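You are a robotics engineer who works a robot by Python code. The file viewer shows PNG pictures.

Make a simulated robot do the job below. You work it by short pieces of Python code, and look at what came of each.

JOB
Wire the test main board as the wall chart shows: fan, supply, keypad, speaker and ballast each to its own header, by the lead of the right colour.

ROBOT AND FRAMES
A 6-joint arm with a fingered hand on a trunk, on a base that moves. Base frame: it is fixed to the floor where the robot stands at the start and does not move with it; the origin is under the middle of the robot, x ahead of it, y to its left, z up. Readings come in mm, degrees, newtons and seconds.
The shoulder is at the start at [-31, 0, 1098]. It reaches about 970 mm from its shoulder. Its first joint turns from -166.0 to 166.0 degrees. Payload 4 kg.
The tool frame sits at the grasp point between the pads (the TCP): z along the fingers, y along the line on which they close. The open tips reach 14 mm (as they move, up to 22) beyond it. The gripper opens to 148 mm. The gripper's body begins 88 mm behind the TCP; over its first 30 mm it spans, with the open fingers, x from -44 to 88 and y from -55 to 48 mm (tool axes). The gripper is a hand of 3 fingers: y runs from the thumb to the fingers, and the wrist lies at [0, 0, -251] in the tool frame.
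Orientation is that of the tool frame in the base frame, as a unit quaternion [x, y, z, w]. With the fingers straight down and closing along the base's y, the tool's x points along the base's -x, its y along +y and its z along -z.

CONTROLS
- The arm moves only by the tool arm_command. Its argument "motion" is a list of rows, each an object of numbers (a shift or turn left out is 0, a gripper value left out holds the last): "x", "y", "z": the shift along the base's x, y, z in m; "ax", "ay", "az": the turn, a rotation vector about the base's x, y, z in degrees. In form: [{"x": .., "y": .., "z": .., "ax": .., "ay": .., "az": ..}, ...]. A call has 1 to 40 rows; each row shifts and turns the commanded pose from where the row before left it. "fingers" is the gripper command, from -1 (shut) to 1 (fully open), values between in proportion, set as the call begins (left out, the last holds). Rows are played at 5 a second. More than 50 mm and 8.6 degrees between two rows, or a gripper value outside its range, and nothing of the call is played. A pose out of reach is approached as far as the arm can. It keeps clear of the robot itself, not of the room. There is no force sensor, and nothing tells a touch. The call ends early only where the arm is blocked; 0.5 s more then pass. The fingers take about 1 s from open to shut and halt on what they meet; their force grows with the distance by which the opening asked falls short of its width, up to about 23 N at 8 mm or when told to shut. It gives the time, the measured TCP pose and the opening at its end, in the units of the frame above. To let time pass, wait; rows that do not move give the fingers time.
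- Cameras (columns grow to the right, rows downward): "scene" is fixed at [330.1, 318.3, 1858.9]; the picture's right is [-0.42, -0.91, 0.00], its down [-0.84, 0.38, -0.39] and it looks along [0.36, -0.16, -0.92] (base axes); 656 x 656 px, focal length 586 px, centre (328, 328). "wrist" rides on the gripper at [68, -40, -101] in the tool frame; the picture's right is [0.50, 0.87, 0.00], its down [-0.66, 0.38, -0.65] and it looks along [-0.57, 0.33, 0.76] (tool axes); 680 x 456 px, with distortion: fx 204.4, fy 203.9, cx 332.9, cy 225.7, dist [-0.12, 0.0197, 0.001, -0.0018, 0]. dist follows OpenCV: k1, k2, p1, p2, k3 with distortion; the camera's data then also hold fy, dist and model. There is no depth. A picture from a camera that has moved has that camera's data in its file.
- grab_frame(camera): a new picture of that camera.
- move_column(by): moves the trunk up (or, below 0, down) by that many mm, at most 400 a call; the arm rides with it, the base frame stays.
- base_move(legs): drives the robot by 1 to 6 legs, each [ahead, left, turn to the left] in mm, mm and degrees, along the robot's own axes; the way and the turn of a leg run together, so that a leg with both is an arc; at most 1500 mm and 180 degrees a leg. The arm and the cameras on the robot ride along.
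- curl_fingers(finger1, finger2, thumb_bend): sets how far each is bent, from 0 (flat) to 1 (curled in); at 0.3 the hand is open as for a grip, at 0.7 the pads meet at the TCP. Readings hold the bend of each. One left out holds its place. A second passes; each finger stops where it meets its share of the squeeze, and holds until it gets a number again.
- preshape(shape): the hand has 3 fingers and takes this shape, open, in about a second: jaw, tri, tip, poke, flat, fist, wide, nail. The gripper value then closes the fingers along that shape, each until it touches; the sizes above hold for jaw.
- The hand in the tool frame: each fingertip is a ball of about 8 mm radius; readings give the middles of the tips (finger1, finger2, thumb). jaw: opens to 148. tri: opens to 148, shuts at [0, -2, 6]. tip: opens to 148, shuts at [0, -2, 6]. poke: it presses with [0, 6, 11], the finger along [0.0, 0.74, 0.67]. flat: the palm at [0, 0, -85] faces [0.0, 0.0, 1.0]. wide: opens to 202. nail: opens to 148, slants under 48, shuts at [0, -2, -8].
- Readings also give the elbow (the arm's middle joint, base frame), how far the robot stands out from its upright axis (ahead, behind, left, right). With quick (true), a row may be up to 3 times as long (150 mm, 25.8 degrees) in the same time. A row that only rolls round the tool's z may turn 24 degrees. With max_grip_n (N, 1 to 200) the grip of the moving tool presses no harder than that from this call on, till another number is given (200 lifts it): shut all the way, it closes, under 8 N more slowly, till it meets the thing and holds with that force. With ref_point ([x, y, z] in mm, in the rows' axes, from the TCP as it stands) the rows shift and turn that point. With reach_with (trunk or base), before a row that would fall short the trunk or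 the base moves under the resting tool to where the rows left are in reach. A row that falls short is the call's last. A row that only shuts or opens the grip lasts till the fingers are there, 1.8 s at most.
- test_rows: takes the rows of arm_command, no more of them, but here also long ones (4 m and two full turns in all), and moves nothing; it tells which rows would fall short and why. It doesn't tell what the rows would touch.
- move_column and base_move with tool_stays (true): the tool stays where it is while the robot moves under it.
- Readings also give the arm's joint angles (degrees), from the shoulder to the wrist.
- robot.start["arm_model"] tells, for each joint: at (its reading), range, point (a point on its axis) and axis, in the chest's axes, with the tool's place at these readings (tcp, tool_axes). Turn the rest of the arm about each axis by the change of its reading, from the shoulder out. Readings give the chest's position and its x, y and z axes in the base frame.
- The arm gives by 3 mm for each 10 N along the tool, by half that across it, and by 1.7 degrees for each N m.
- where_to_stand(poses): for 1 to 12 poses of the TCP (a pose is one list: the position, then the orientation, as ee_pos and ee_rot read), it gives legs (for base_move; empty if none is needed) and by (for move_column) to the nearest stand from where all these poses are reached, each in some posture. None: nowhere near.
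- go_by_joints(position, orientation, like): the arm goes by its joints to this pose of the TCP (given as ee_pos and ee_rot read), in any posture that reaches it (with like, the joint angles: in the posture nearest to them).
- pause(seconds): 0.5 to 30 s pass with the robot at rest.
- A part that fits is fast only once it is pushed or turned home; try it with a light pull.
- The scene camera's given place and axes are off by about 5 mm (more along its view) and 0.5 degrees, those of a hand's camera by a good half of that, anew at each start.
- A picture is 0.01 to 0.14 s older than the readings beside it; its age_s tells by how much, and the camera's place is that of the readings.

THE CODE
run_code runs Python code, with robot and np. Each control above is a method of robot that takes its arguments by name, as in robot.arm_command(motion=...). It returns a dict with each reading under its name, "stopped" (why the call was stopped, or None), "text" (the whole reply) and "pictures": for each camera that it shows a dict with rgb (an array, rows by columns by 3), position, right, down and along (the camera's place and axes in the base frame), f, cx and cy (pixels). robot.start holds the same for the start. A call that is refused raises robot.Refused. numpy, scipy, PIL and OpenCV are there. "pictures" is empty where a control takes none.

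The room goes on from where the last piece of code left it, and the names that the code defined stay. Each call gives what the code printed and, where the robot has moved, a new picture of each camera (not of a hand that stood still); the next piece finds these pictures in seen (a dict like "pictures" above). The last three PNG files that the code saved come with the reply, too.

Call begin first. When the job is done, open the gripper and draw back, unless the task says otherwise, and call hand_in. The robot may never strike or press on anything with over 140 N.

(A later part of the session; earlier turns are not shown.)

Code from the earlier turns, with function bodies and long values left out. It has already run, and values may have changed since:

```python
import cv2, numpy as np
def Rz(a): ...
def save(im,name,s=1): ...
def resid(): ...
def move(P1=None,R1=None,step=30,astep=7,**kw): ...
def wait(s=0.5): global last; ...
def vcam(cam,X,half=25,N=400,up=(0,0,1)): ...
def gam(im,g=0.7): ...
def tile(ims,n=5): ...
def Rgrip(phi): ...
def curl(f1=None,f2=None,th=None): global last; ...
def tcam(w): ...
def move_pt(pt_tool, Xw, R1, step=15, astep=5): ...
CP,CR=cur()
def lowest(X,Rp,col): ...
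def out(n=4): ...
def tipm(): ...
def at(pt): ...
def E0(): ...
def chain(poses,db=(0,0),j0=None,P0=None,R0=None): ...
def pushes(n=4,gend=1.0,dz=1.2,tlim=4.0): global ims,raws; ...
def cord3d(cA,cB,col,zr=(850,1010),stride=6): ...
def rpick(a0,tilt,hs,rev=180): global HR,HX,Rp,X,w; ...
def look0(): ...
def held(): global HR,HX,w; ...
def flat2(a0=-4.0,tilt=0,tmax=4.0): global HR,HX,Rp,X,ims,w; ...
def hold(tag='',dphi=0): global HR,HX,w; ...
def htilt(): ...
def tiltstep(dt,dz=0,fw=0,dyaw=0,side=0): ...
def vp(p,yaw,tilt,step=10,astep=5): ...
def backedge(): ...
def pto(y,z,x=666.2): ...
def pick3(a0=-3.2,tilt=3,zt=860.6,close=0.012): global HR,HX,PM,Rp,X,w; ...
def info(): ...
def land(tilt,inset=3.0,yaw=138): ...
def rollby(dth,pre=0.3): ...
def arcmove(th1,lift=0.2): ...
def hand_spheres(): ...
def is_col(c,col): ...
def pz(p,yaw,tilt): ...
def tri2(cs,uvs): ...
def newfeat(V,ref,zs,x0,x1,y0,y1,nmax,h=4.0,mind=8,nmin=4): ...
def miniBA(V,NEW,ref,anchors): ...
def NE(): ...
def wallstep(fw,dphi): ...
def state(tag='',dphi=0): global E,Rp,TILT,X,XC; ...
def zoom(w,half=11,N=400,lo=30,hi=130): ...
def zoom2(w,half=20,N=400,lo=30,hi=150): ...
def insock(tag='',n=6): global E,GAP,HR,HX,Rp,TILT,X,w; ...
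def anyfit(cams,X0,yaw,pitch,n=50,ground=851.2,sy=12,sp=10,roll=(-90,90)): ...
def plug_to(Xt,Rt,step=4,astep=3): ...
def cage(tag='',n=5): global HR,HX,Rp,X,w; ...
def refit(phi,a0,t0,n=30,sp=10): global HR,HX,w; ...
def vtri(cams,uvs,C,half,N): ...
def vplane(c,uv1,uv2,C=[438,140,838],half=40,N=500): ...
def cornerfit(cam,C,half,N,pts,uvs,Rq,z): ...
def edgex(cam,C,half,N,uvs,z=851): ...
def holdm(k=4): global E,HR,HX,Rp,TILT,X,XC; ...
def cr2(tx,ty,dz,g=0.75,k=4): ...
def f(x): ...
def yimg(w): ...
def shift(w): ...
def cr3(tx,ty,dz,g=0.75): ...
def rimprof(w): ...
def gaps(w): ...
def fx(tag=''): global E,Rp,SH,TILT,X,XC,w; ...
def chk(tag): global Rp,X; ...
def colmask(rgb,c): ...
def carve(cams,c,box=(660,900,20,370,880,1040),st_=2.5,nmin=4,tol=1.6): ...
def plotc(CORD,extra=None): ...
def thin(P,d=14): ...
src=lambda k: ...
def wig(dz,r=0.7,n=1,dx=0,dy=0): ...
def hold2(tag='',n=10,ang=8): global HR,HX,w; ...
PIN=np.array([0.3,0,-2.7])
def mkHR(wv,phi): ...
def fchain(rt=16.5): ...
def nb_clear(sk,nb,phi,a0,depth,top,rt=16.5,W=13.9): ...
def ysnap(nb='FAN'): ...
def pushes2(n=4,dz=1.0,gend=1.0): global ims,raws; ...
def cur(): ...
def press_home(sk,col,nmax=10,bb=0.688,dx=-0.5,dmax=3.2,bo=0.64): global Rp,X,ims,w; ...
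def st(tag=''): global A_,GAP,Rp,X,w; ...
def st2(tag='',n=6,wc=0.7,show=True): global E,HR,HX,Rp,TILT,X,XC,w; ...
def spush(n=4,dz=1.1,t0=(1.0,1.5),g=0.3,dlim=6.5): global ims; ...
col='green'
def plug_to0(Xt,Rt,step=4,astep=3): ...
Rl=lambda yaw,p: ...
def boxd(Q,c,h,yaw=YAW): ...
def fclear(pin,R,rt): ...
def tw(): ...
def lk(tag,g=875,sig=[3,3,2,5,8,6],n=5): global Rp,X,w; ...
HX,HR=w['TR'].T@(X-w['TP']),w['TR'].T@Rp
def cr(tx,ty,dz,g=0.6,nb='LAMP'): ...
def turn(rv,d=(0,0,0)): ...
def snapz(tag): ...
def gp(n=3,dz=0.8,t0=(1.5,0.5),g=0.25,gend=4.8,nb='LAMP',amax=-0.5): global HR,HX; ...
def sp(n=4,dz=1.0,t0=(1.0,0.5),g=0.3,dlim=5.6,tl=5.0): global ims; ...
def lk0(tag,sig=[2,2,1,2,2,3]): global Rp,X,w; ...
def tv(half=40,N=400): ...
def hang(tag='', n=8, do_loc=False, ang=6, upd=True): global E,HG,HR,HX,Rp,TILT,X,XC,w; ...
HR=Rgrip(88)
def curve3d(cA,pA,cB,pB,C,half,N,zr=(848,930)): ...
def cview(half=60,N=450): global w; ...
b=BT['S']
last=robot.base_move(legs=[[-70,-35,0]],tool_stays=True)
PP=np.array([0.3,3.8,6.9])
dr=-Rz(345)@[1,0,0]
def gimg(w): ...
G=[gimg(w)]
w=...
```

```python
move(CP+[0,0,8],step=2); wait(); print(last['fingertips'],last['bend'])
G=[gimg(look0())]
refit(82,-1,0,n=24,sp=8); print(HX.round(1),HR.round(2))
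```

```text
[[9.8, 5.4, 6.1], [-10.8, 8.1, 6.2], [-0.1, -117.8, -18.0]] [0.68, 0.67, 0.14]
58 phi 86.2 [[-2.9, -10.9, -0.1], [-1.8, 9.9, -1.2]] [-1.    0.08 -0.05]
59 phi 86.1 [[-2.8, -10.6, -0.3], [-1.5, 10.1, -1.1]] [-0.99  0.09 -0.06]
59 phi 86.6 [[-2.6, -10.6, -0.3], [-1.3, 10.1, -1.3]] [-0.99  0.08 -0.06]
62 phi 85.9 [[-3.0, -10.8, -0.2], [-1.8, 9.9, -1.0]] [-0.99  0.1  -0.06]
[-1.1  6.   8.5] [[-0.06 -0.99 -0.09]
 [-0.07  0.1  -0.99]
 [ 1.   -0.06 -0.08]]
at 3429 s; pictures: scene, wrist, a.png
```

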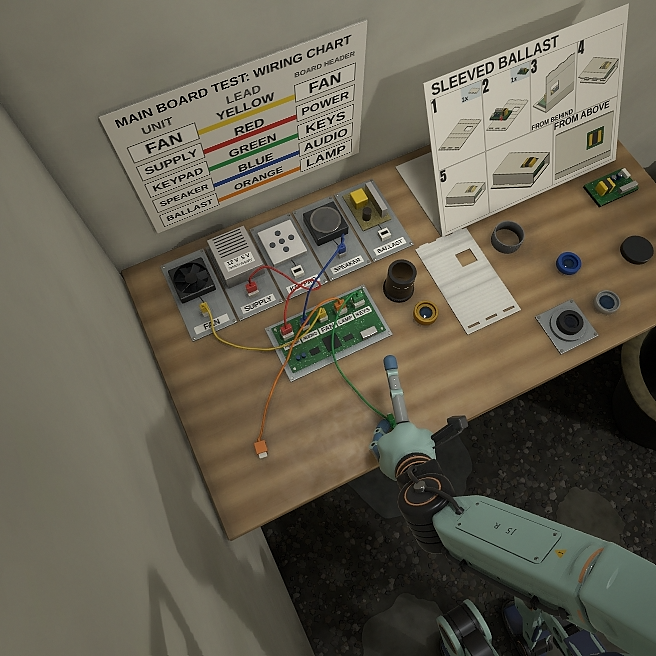

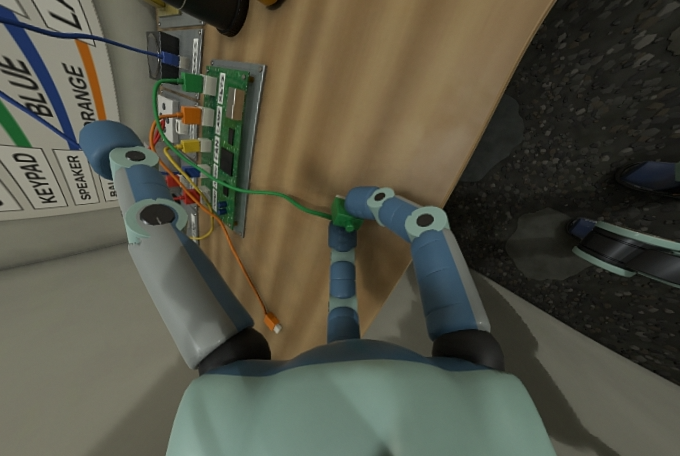

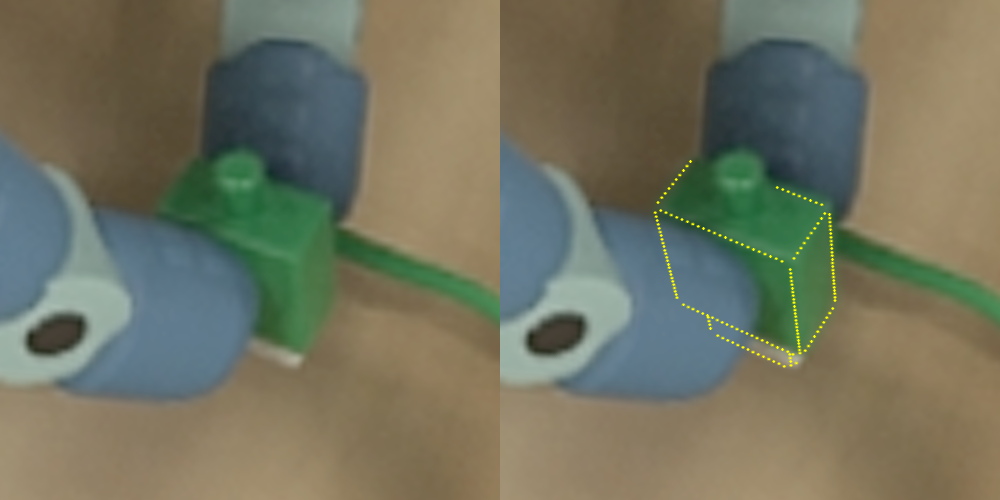

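```python
ims=[];raws=[]; PIN[:]=[-2.4,0,-0.6]
curl(b+0.028,b+0.028); wait(); hold2('squeezed',n=8,ang=3)
vp((530,135,905),335,4,step=8); wait(); hold2('upright',n=8,ang=3); print(last['bend'],last['joint angles'])
out(2)
way=[((600,170,930),315,0),((650,170,990),300,0),((720,175,1050),290,0),((800,175,1060),280,0),((850,175,1030),275,0),((845,165,950),272,0),((841,155,905),272,4),((841,155,880),272,4)]
for db in [(200,40),(280,40)]:
    print(db); chain([(str(a),pz(*a)) for a in way],db=db)
```

```text
squeezed phi 85.0 w [-0.98  0.18  0.06] tips [[-3.2, -10.9, -0.6], [-2.1, 8.5, -0.6]] inl 60 X [503.3 123.6 872. ] [-18.5  43.  -12.8] [[9.2, 3.9, 6.7], [-9.8, 7.2, 9.0]] d [ 0.1 -0.5 -0.6]
upright phi 87.8 w [-0.97  0.24  0.05] tips [[-2.8, -9.9, -2.0], [-1.5, 9.4, -0.6]] inl 55 X [528.6 136.2 902.5] [-48.7  83.3 -37.7] [[9.2, 3.9, 6.7], [-9.8, 7.2, 9.0]] d [-1.5 -0.3  0. ]
[0.68, 0.67, 0.14] [-16.1, 26.7, 0.0, 72.7, -6.4, 66.6, -136.3]
(200, 40)
((600, 170, 930), 315, 0) [ -19.    8.    0.   99.   -4.   62. -114.] e0.0 tube 72
((650, 170, 990), 300, 0) [ -17.   13.    0.   82.   -4.   74. -101.] e0.0 tube 95
((720, 175, 1050), 290, 0) [-16.  26.   0.  51.  -3.  92. -94.] e0.0 tube 151
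((800, 175, 1060), 280, 0) [-14.  45.   0.  12.  -3. 106. -87.] e21.2 back 133
((850, 175, 1030), 275, 0) [-13.  49.   0.  12.  -3.  99. -83.] e41.0 back 83
((845, 165, 950), 272, 0) [-11.  55.   0.  12.  -2.  98. -80.] e18.5 supply 65
((841, 155, 905), 272, 4) [-12.  58.   0.  12.  -6.  97. -80.] e8.7 supply 45
((841, 155, 880), 272, 4) [-12.  60.   0.  12.  -6.  96. -80.] e5.0 supply 34
(280, 40)
((600, 170, 930), 315, 0) [ -23.   -2.    0.  114.   -5.   57. -109.] e0.0 tube 72
((650, 170, 990), 300, 0) [-21.   1.   0.  99.  -4.  69. -97.] e0.0 tube 95
((720, 175, 1050), 290, 0) [-19.  11.   0.  75.  -4.  83. -90.] e0.0 tube 151
((800, 175, 1060), 280, 0) [-16.  26.   0.  49.  -3.  94. -84.] e0.0 back 133
((850, 175, 1030), 275, 0) [-14.  39.   0.  29.  -3. 101. -81.] e0.0 back 83
((845, 165, 950), 272, 0) [-13.  34.   0.  53.  -3.  82. -78.] e0.0 supply 65
((841, 155, 905), 272, 4) [-14.  34.   0.  60.  -7.  76. -76.] e0.0 supply 45
((841, 155, 880), 272, 4) [-14.  35.   0.  62.  -7.  72. -76.] e0.0 supply 34
at 3433 s; pictures: scene, wrist, a.png
```

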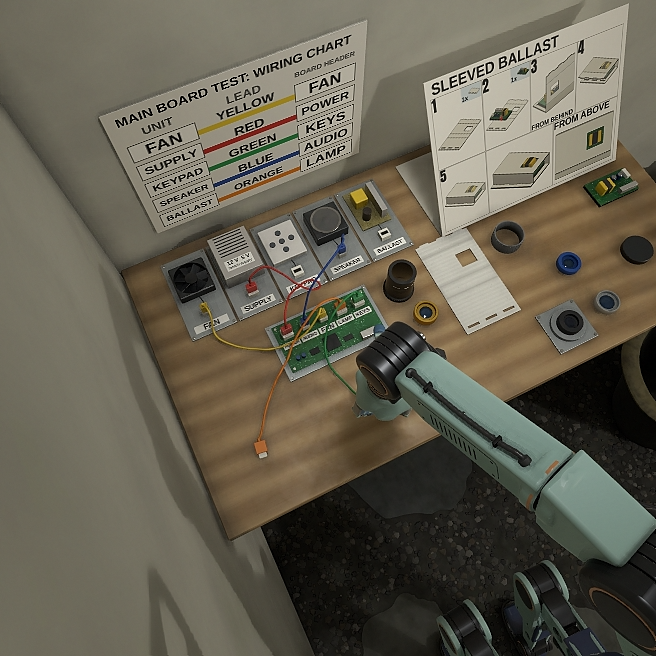

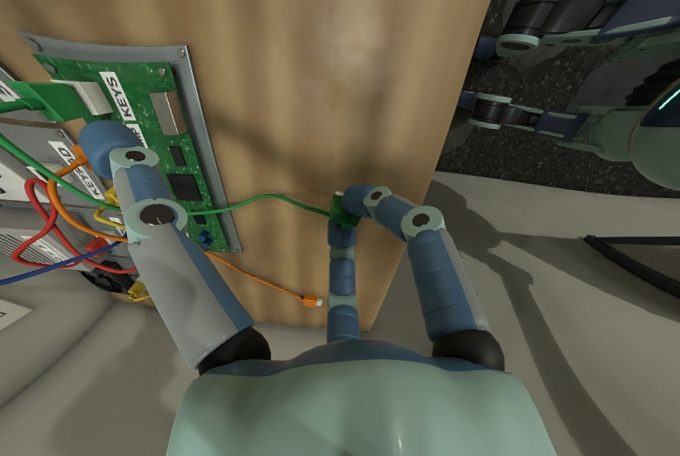

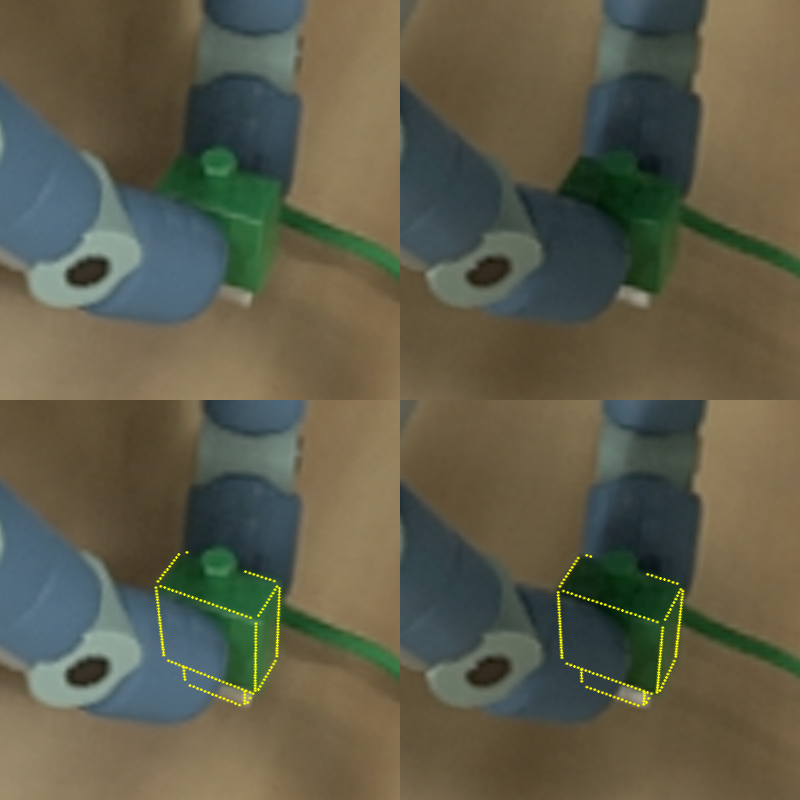

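```python
vp((530,135,876),335,4,step=8); wait(); G=[gimg(look0())]
for bb in (b+0.014,b+0.006,b+0.015,b+0.028):
    curl(bb,bb); wait(); G.append(gimg(look0())); print(round(bb-b,3),last['fingertips'][:2],last['bend'])
ims=[];raws=[]
refit(85,-2,0,n=16,sp=4); print(HX.round(1),HR.round(2))
save(tile(G,5),'b.png')
```

```text
0.014 [[11.2, 2.5, 5.5], [-9.8, 5.6, 6.7]] [0.68, 0.67, 0.14]
0.006 [[13.0, 6.9, 6.7], [-13.1, 7.3, 5.7]] [0.66, 0.66, 0.14]
0.015 [[12.1, 7.1, 4.3], [-10.3, 5.8, 5.6]] [0.67, 0.68, 0.14]
0.028 [[9.9, 4.6, 7.8], [-11.1, 3.5, 8.0]] [0.67, 0.67, 0.14]
42 phi 84.2 [[-1.6, -10.2, -0.2], [-5.7, 10.4, -0.4]] [-0.98 -0.08  0.21]
43 phi 88.3 [[-1.0, -10.3, -0.2], [-5.5, 10.2, -1.2]] [-0.97 -0.11  0.22]
45 phi 86.0 [[-1.1, -10.2, -0.4], [-5.7, 10.3, -0.7]] [-0.97 -0.09  0.23]
55 phi 93.1 [[-9.0, -10.5, -0.2], [-7.9, 10.5, -0.6]] [-1.   -0.07 -0.04]
[-0.9  4.1 16.3] [[-0.04 -1.    0.07]
 [ 0.05 -0.07 -1.  ]
 [ 1.   -0.04  0.06]]
at 3442 s; pictures: scene, wrist, a.png, b.png
```

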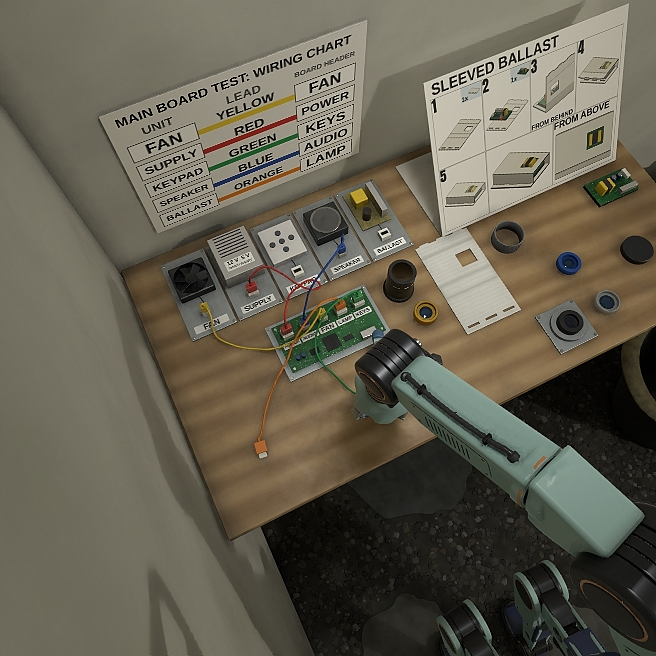

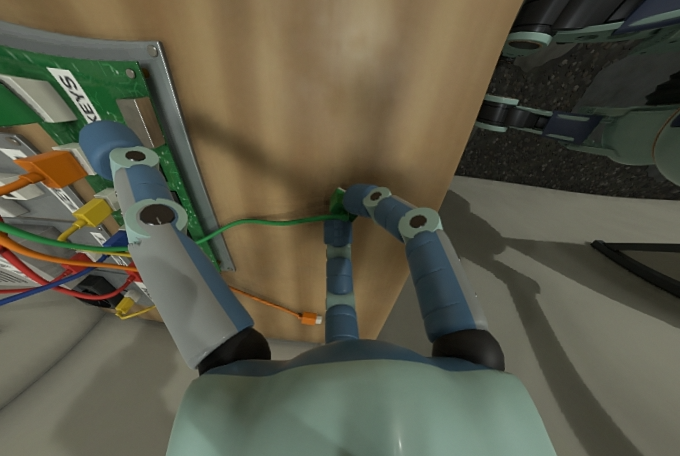

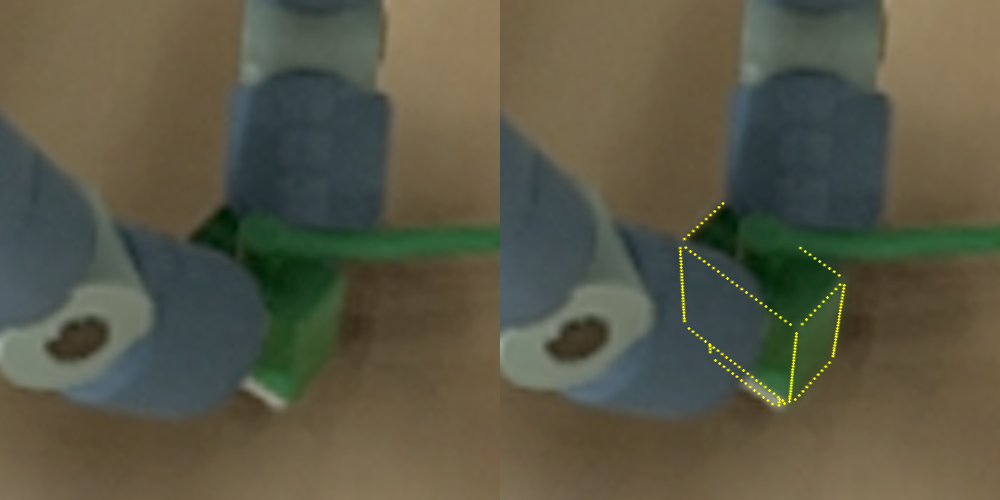

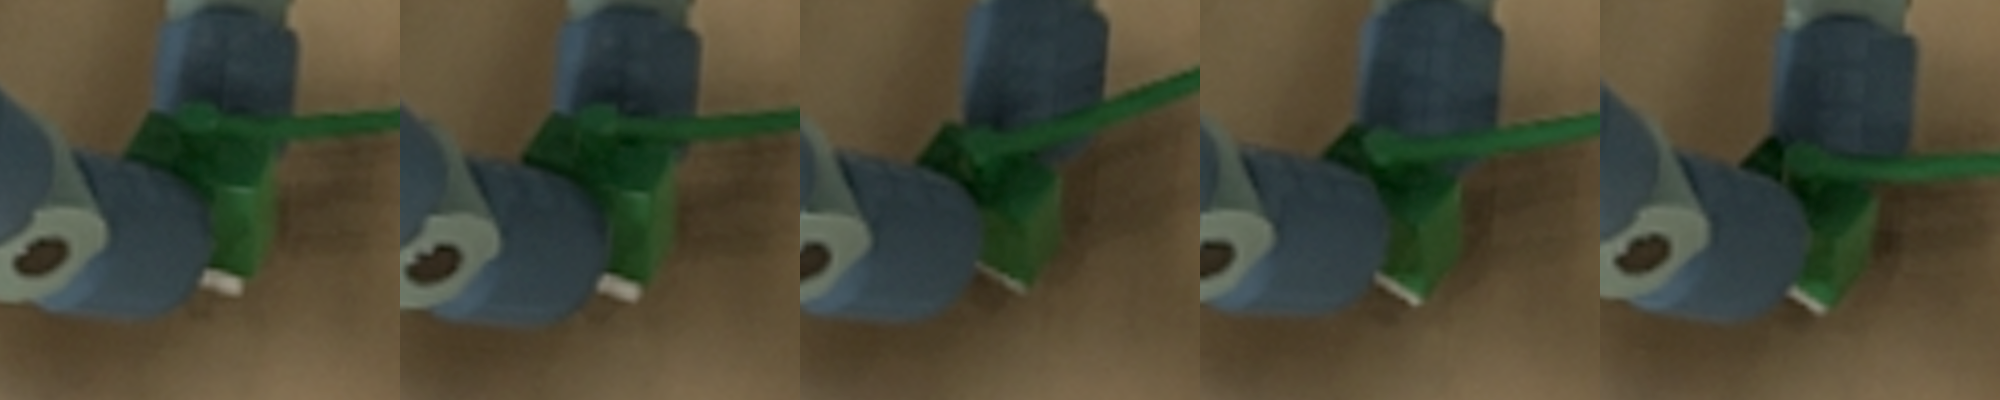

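```python
G=[gimg(look0())]
curl(b+0.015,b+0.015); wait(); G.append(gimg(look0())); print(last['fingertips'][:2])
PP=tipm(); p0=CP+CR@PP
for i in range(3):
    move_pt(PP,p0+[0,0,-2.0*(i+1)],Rz(335)@Rgrip(4-2.5*(i+1)).T,step=1.0,astep=1.5); wait(); G.append(gimg(look0())); print(last['fingertips'][:2],resid()[:3].round(1))
ims=[];raws=[]
refit(88,-4,0,n=16,sp=5); print(HX.round(1),HR.round(2))
save(tile(G,5),'b.png')
```

```text
[[10.6, 6.1, 5.7], [-10.4, 6.6, 5.3]]
[[10.6, 6.1, 5.7], [-10.4, 6.6, 5.3]] [-0.7 -0.4  3.4]
[[12.8, 9.2, 6.1], [-8.8, 7.9, 5.0]] [-0.4 -0.3  0.7]
[[10.6, 9.8, 6.0], [-9.7, 7.7, 4.8]] [-0.9  0.3  0.5]
43 phi 86.9 [[-2.7, -10.5, -1.9], [-4.8, 9.8, -2.2]] [-0.99 -0.12  0.04]
43 phi 74.1 [[-0.6, -9.9, -1.4], [-4.4, 10.2, -2.0]] [-0.98 -0.19  0.11]
43 phi 86.8 [[-2.6, -10.3, -2.0], [-4.7, 10.0, -2.1]] [-0.99 -0.11  0.04]
44 phi 84.6 [[-6.7, -10.5, -0.1], [-6.1, 9.9, -1.7]] [-0.98 -0.17 -0.09]
[-0.2  7.2 11.7] [[-0.08 -0.98  0.18]
 [-0.09 -0.17 -0.98]
 [ 0.99 -0.09 -0.08]]
at 3448 s; pictures: scene, wrist, a.png, b.png
```

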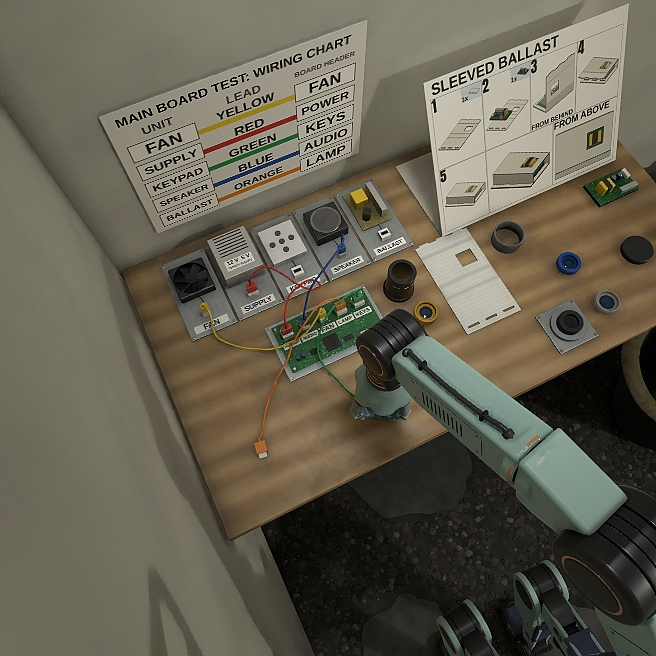

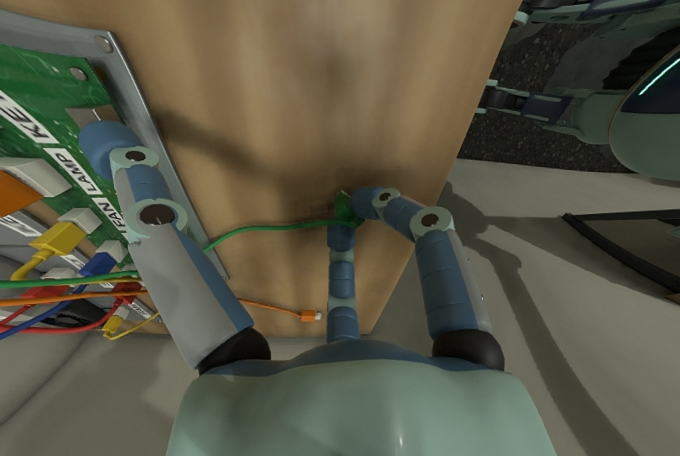

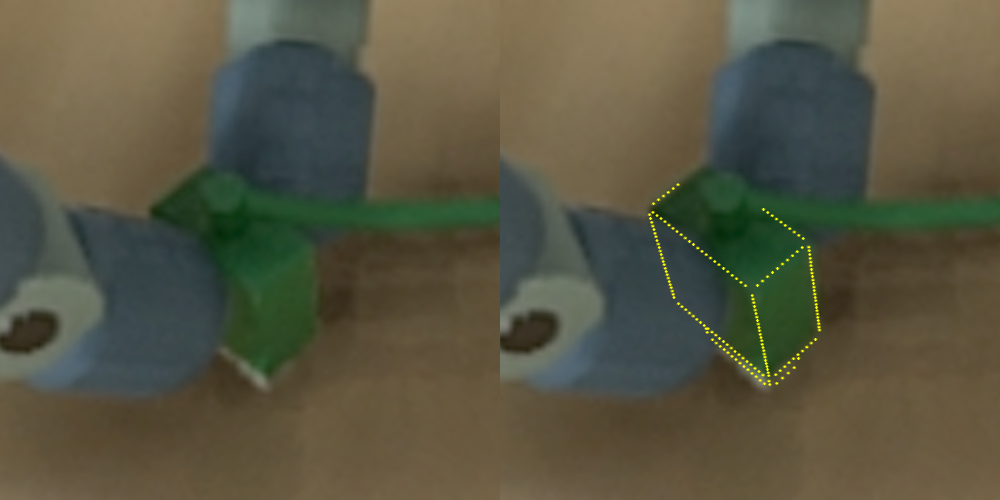

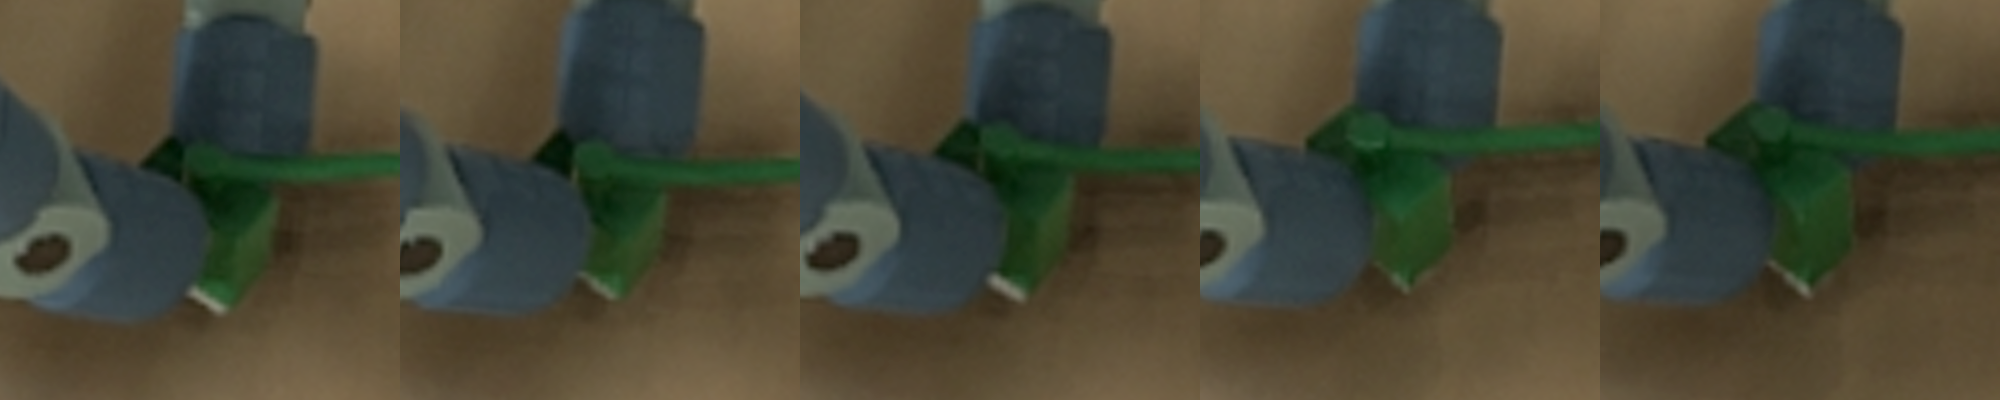

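```python
G=[]
curl(b+0.007,b+0.007); G.append(gimg(look0())); print(last['fingertips'][:2])
curl(b+0.013,b+0.013); G.append(gimg(look0())); print(last['fingertips'][:2])
move(CP+[0,0,3],step=1.5); G.append(gimg(look0())); print(last['fingertips'][:2])
curl(b+0.028,b+0.028); wait(); G.append(gimg(look0())); print(last['fingertips'][:2],last['bend'])
move(CP+[0,0,10],step=3); wait()
ims=[];raws=[]
refit(86,-4.5,0,n=20,sp=5); print(HX.round(1),HR.round(2))
save(tile(G,4),'b.png')
```

```text
[[11.8, 7.4, 6.5], [-11.7, 6.7, 6.6]]
[[11.2, 5.7, 5.8], [-11.8, 7.9, 6.7]]
[[11.2, 5.7, 5.8], [-11.8, 7.9, 6.7]]
[[9.7, 7.0, 7.5], [-10.1, 0.8, 5.9]] [0.67, 0.69, 0.15]
26 phi 83.2 [[-3.7, -10.1, -0.5], [-7.2, 9.5, 5.7]] [-0.99 -0.02  0.13]
28 phi 82.6 [[-3.4, -10.1, -0.4], [-7.1, 9.6, 5.2]] [-0.99 -0.05  0.14]
35 phi 84.4 [[-8.5, -10.0, 1.9], [-8.0, 10.5, 5.3]] [-0.99 -0.14 -0.09]
37 phi 86.0 [[-7.1, -10.0, 2.1], [-6.8, 10.8, 3.6]] [-0.97 -0.23 -0.09]
[-1.   6.2 13.8] [[-0.07 -0.97  0.23]
 [-0.07 -0.23 -0.97]
 [ 0.99 -0.09 -0.05]]
at 3454 s; pictures: scene, wrist, a.png, b.png
```

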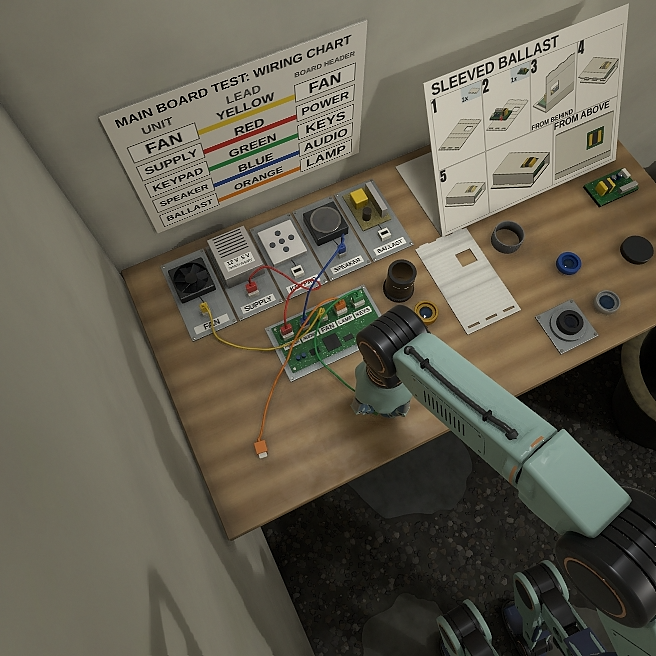

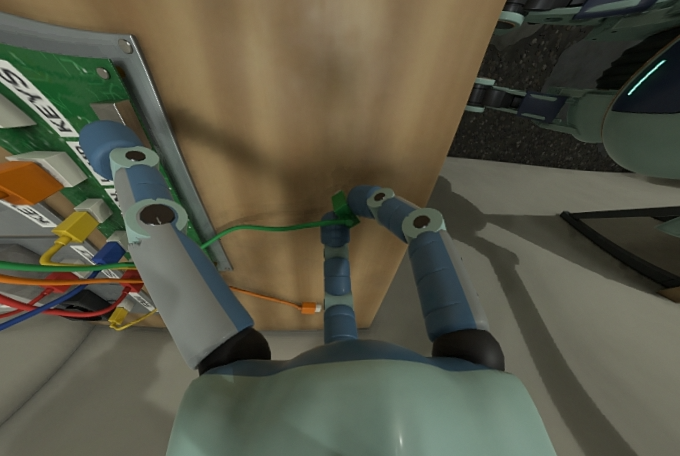

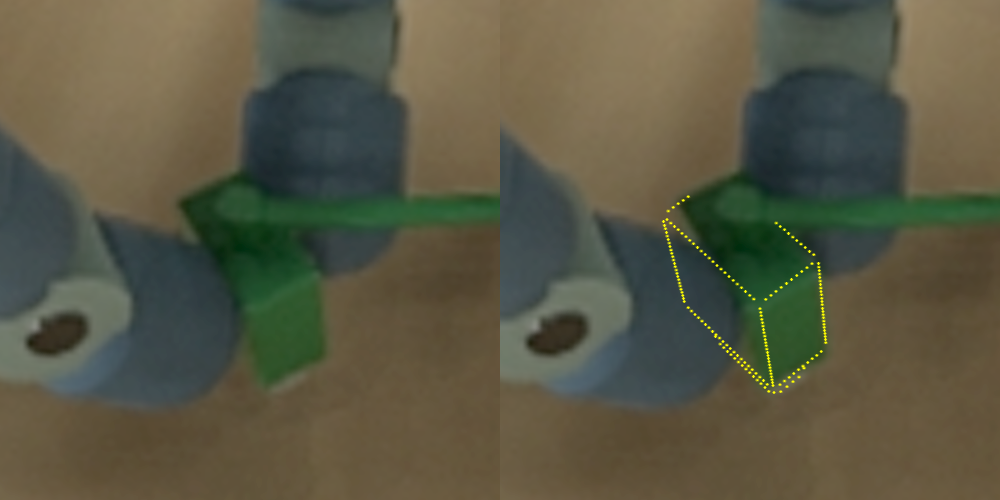

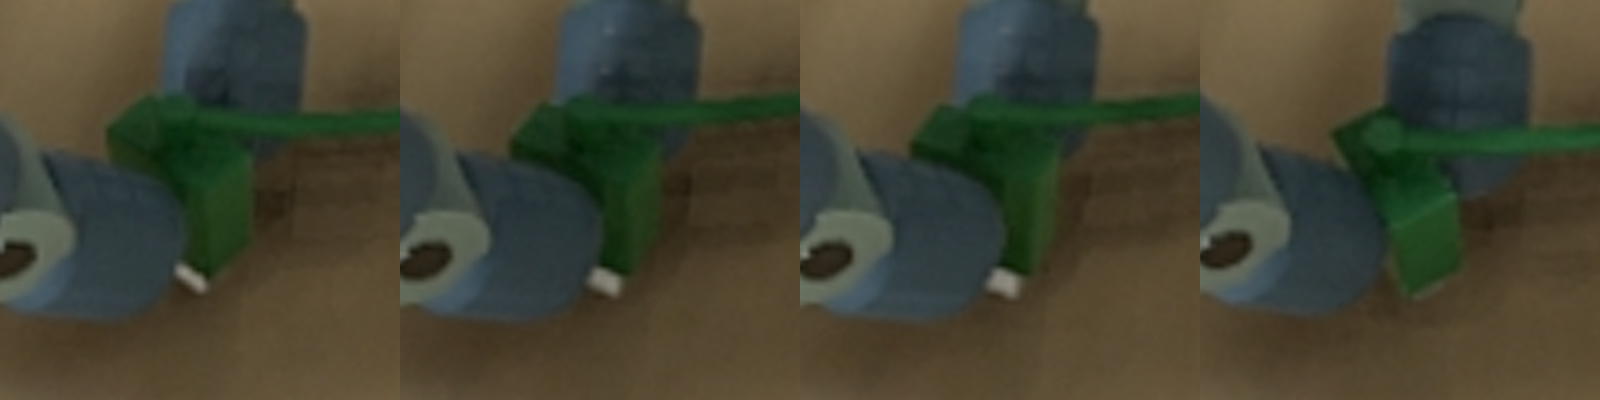

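```python
move(CP+[0,0,-11.5],step=3); G=[]
def asym():
    t=np.array(last['fingertips'][:2]); return t[0]-t[1]*[-1,1,1]
def cs(b1,b2=None):
    curl(b+b1,b+(b1 if b2 is None else b2)); G.append(gimg(look0())); print(b1,b2,last['fingertips'][:2],last['bend'],asym().round(1))
cs(0.016); cs(0.009)
for i in range(3):
    if abs(asym()[1])<0.8: break
    cs(0.008+0.001*(i%2))
save(tile(G,4),'b.png')
refit(86,-4.5,0,n=12,sp=5); print(HX.round(1),HR.round(2))
```

```text
0.016 None [[11.1, 5.7, 6.9], [-10.9, 6.0, 7.7]] [0.67, 0.67, 0.15] [ 0.2 -0.3 -0.8]
0.009 None [[12.2, 5.5, 6.3], [-11.8, 6.8, 5.2]] [0.67, 0.67, 0.15] [ 0.4 -1.3  1.1]
0.008 None [[10.6, 6.1, 5.6], [-13.4, 8.1, 5.6]] [0.68, 0.66, 0.15] [-2.8 -2.   0. ]
0.009000000000000001 None [[10.0, 3.6, 4.8], [-13.5, 9.2, 7.1]] [0.69, 0.64, 0.15] [-3.5 -5.6 -2.3]
0.008 None [[13.8, 6.6, 5.8], [-10.5, 6.7, 5.4]] [0.66, 0.68, 0.15] [ 3.3 -0.1  0.4]
70 phi 85.9 [[-4.0, -12.9, -1.6], [-3.6, 11.4, -1.8]] [-1.   -0.   -0.03]
70 phi 88.2 [[-5.4, -12.9, -1.7], [-4.2, 11.4, -1.8]] [-1.    0.   -0.06]
71 phi 85.5 [[-2.6, -12.5, -1.9], [-2.5, 11.8, -2.2]] [-1.   -0.   -0.02]
71 phi 85.5 [[-2.8, -12.7, -1.8], [-2.7, 11.6, -2.1]] [-1.   -0.01 -0.02]
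[1.1 4.5 8.2] [[-0.02 -1.    0.01]
 [-0.08 -0.01 -1.  ]
 [ 1.   -0.02 -0.08]]
at 3462 s; pictures: scene, wrist, b.png, a.png
```

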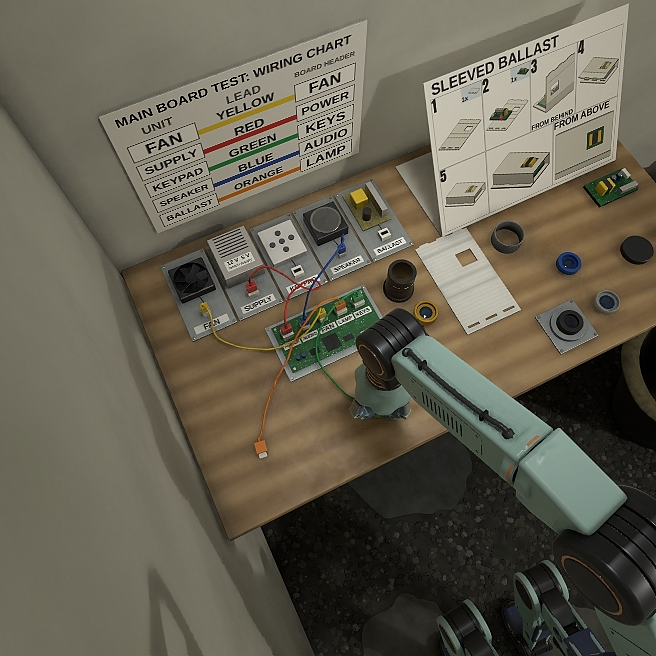

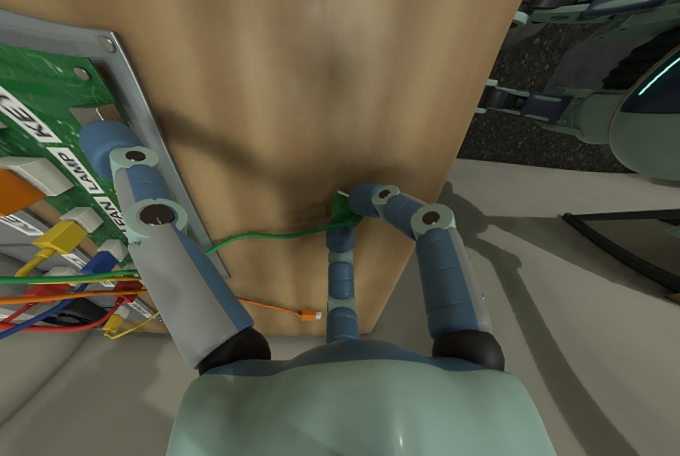

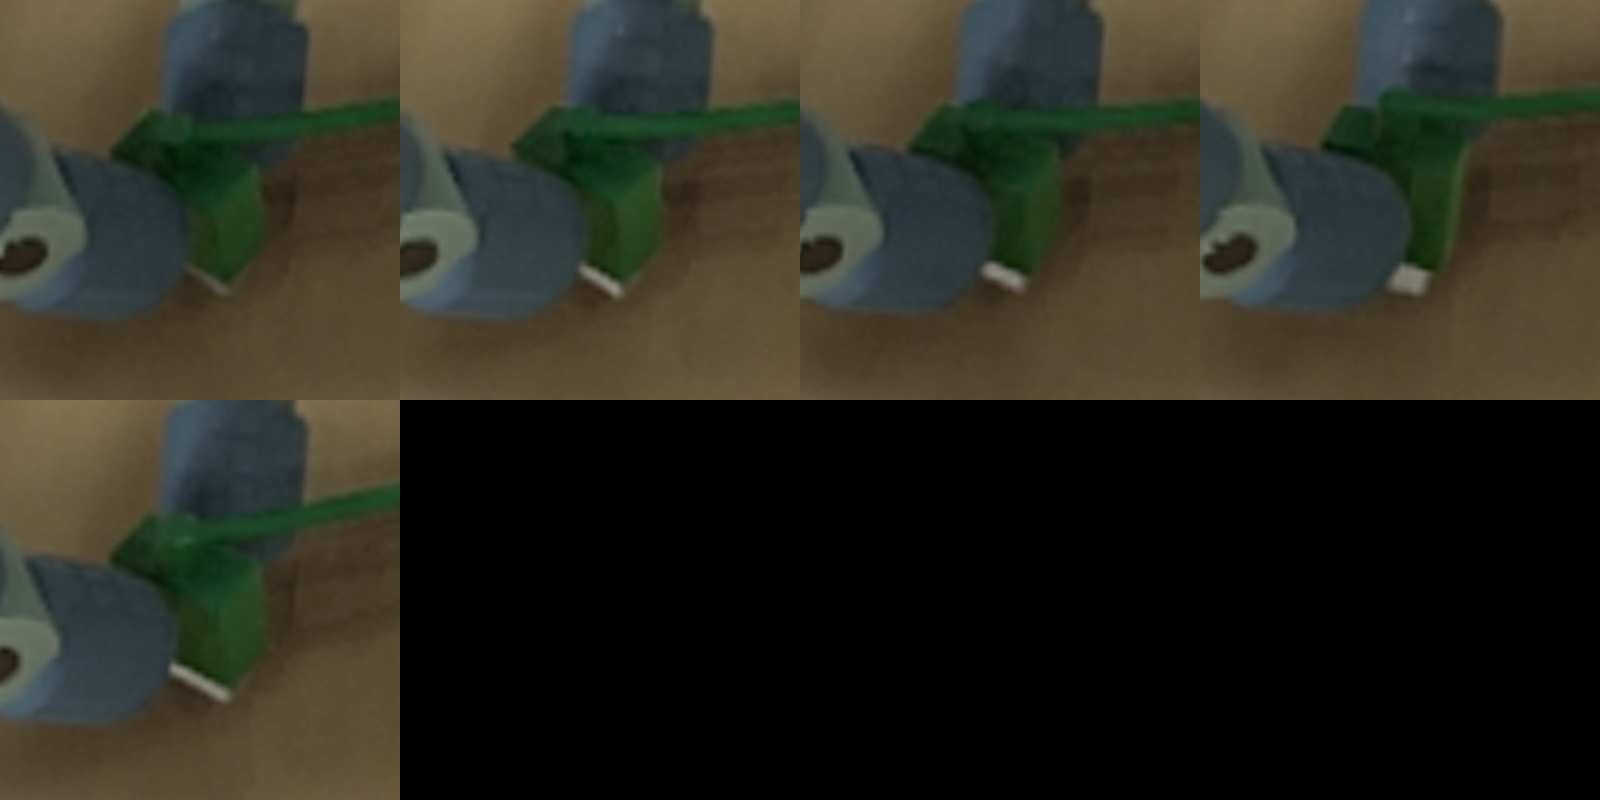

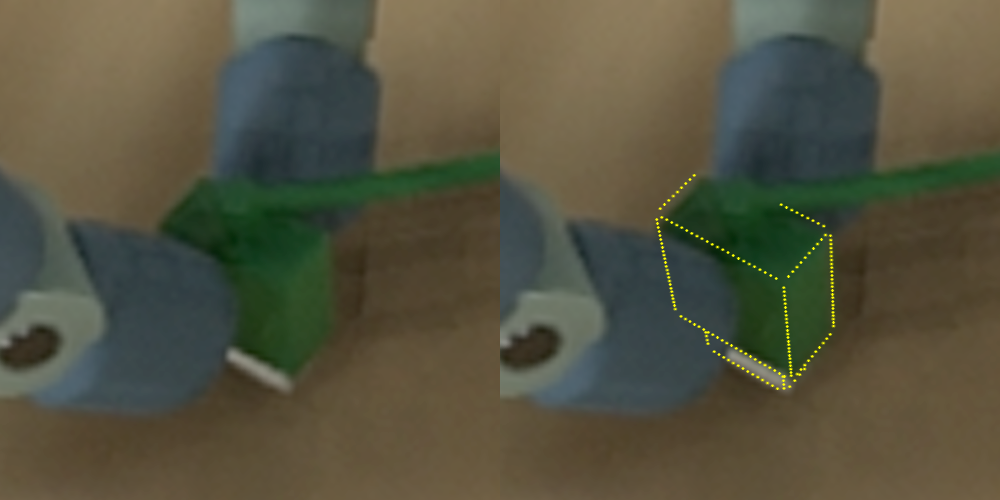

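```python
G=[]
cs(0.028); wait(); print(last['fingertips'][:2])
move(CP+[0,0,6],step=2); wait(); print(last['fingertips'][:2]); G.append(gimg(look0()))
save(tile(G,2),'b.png')
refit(86,-4.5,0,n=16,sp=5); print(HX.round(1),HR.round(2))
```

```text
0.028 None [[13.2, 6.5, 7.8], [-6.3, 6.6, 5.9]] [0.66, 0.69, 0.15] [ 6.9 -0.1  1.9]
[[13.9, 6.3, 8.0], [-6.3, 6.6, 5.9]]
[[13.9, 6.3, 8.0], [-6.3, 6.6, 5.9]]
45 phi 81.3 [[-1.4, -10.3, -1.5], [-1.7, 10.0, -2.1]] [-1.   -0.01 -0.09]
48 phi 80.2 [[-2.5, -10.4, -1.4], [-2.8, 9.9, -1.2]] [-1.    0.02 -0.09]
49 phi 80.8 [[-2.0, -10.3, -1.5], [-2.2, 10.0, -1.7]] [-1.   0.  -0.1]
50 phi 86.6 [[-7.1, -10.7, -1.0], [-5.2, 9.6, -0.9]] [-0.98  0.02 -0.2 ]
[ 2.   5.2 12.8] [[-0.2  -0.98 -0.01]
 [-0.06  0.02 -1.  ]
 [ 0.98 -0.2  -0.06]]
at 3465 s; pictures: scene, wrist, b.png, a.png
```

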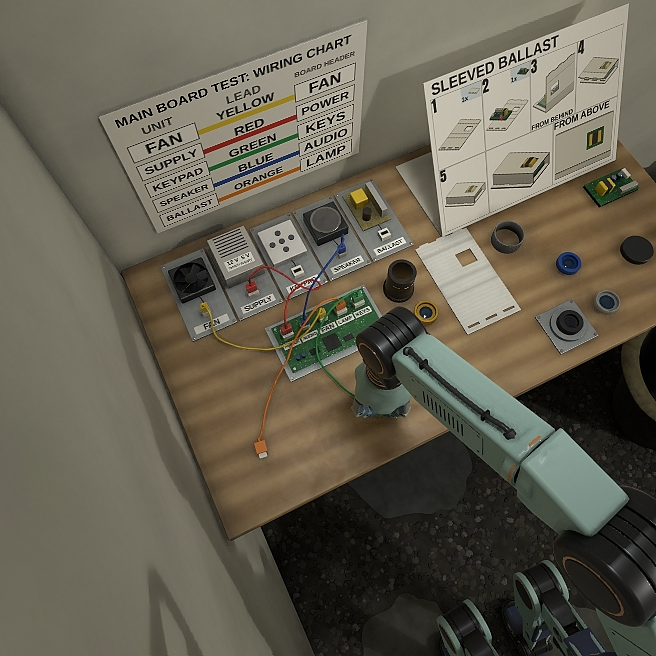

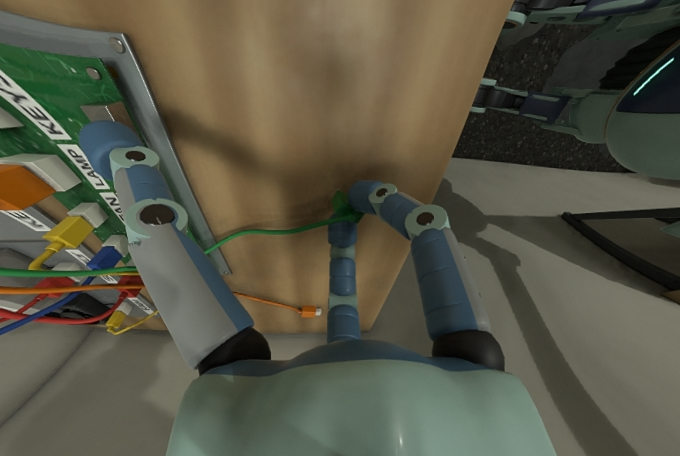

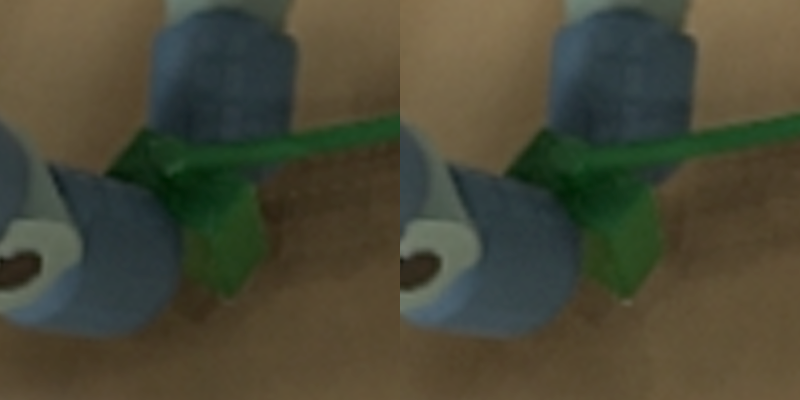

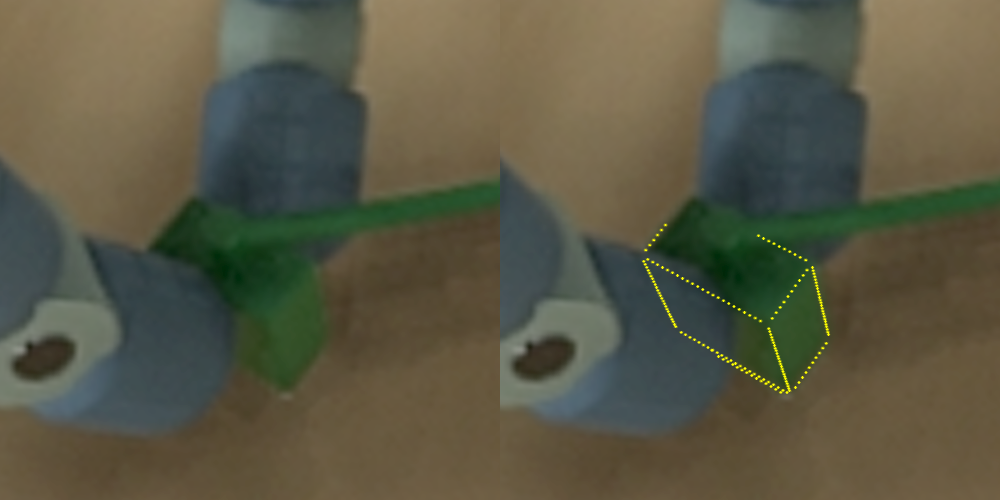

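```python
move(CP+[0,0,-3],step=2); G=[]
def good(a): return abs(a[0])<2.6 and -2.2<a[1]<0.6 and -2.0<a[2]<0.7
for i in range(4):
    cs(0.016)
    if abs(asym()[0])>2: cs(0.017)
    cs(0.027)
    if good(asym()): break
wait(); print(last['fingertips'][:2])
save(tile(G,4),'b.png')
refit(86,-4.5,0,n=16,sp=5); print(HX.round(1),HR.round(2))
```

```text
0.016 None [[8.2, 5.7, 4.9], [-12.7, 8.1, 5.6]] [0.69, 0.66, 0.15] [-4.5 -2.4 -0.7]
0.017 None [[12.3, 7.7, 5.5], [-10.0, 3.9, 5.2]] [0.67, 0.69, 0.15] [2.3 3.8 0.3]
0.027 None [[11.0, 12.4, 6.7], [-9.9, 1.5, 6.4]] [0.66, 0.69, 0.15] [ 1.1 10.9  0.3]
0.016 None [[11.1, 3.1, 7.0], [-12.0, 8.1, 7.3]] [0.68, 0.66, 0.15] [-0.9 -5.  -0.3]
0.027 None [[9.8, 7.9, 6.6], [-11.1, 3.3, 4.9]] [0.68, 0.68, 0.15] [-1.3  4.6  1.7]
0.016 None [[10.2, 6.5, 5.8], [-11.9, 3.7, 5.5]] [0.68, 0.68, 0.15] [-1.7  2.8  0.3]
0.027 None [[11.4, 3.1, 8.3], [-8.9, 9.0, 8.0]] [0.67, 0.67, 0.15] [ 2.5 -5.9  0.3]
0.016 None [[13.5, 5.0, 7.0], [-10.6, 6.4, 6.9]] [0.67, 0.67, 0.15] [ 2.9 -1.4  0.1]
0.017 None [[8.1, 10.8, 5.1], [-13.1, 3.8, 6.1]] [0.68, 0.68, 0.15] [-5.  7. -1.]
0.027 None [[10.0, 11.8, 7.2], [-14.5, 2.2, 5.8]] [0.66, 0.67, 0.15] [-4.5  9.6  1.4]
[[7.8, 4.6, 6.0], [-7.9, 5.0, 6.4]]
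2 phi 85.4 [[-7.1, -7.7, -0.8], [-8.0, 7.9, -1.5]] [-1.   -0.02  0.08]
2 phi 84.2 [[-7.6, -7.8, 0.4], [-8.3, 7.9, 1.0]] [-1.    0.06  0.07]
2 phi 85.7 [[-6.7, -7.7, -1.2], [-7.9, 7.9, -2.8]] [-0.99 -0.09  0.09]
2 phi 94.8 [[-8.1, -7.7, 0.5], [-8.5, 7.9, -1.6]] [-0.99 -0.11  0.06]
[ 0.6  4.9 14.5] [[ 0.05 -0.99  0.11]
 [ 0.08 -0.11 -0.99]
 [ 1.    0.06  0.08]]
at 3481 s; pictures: scene, wrist, b.png, a.png
```

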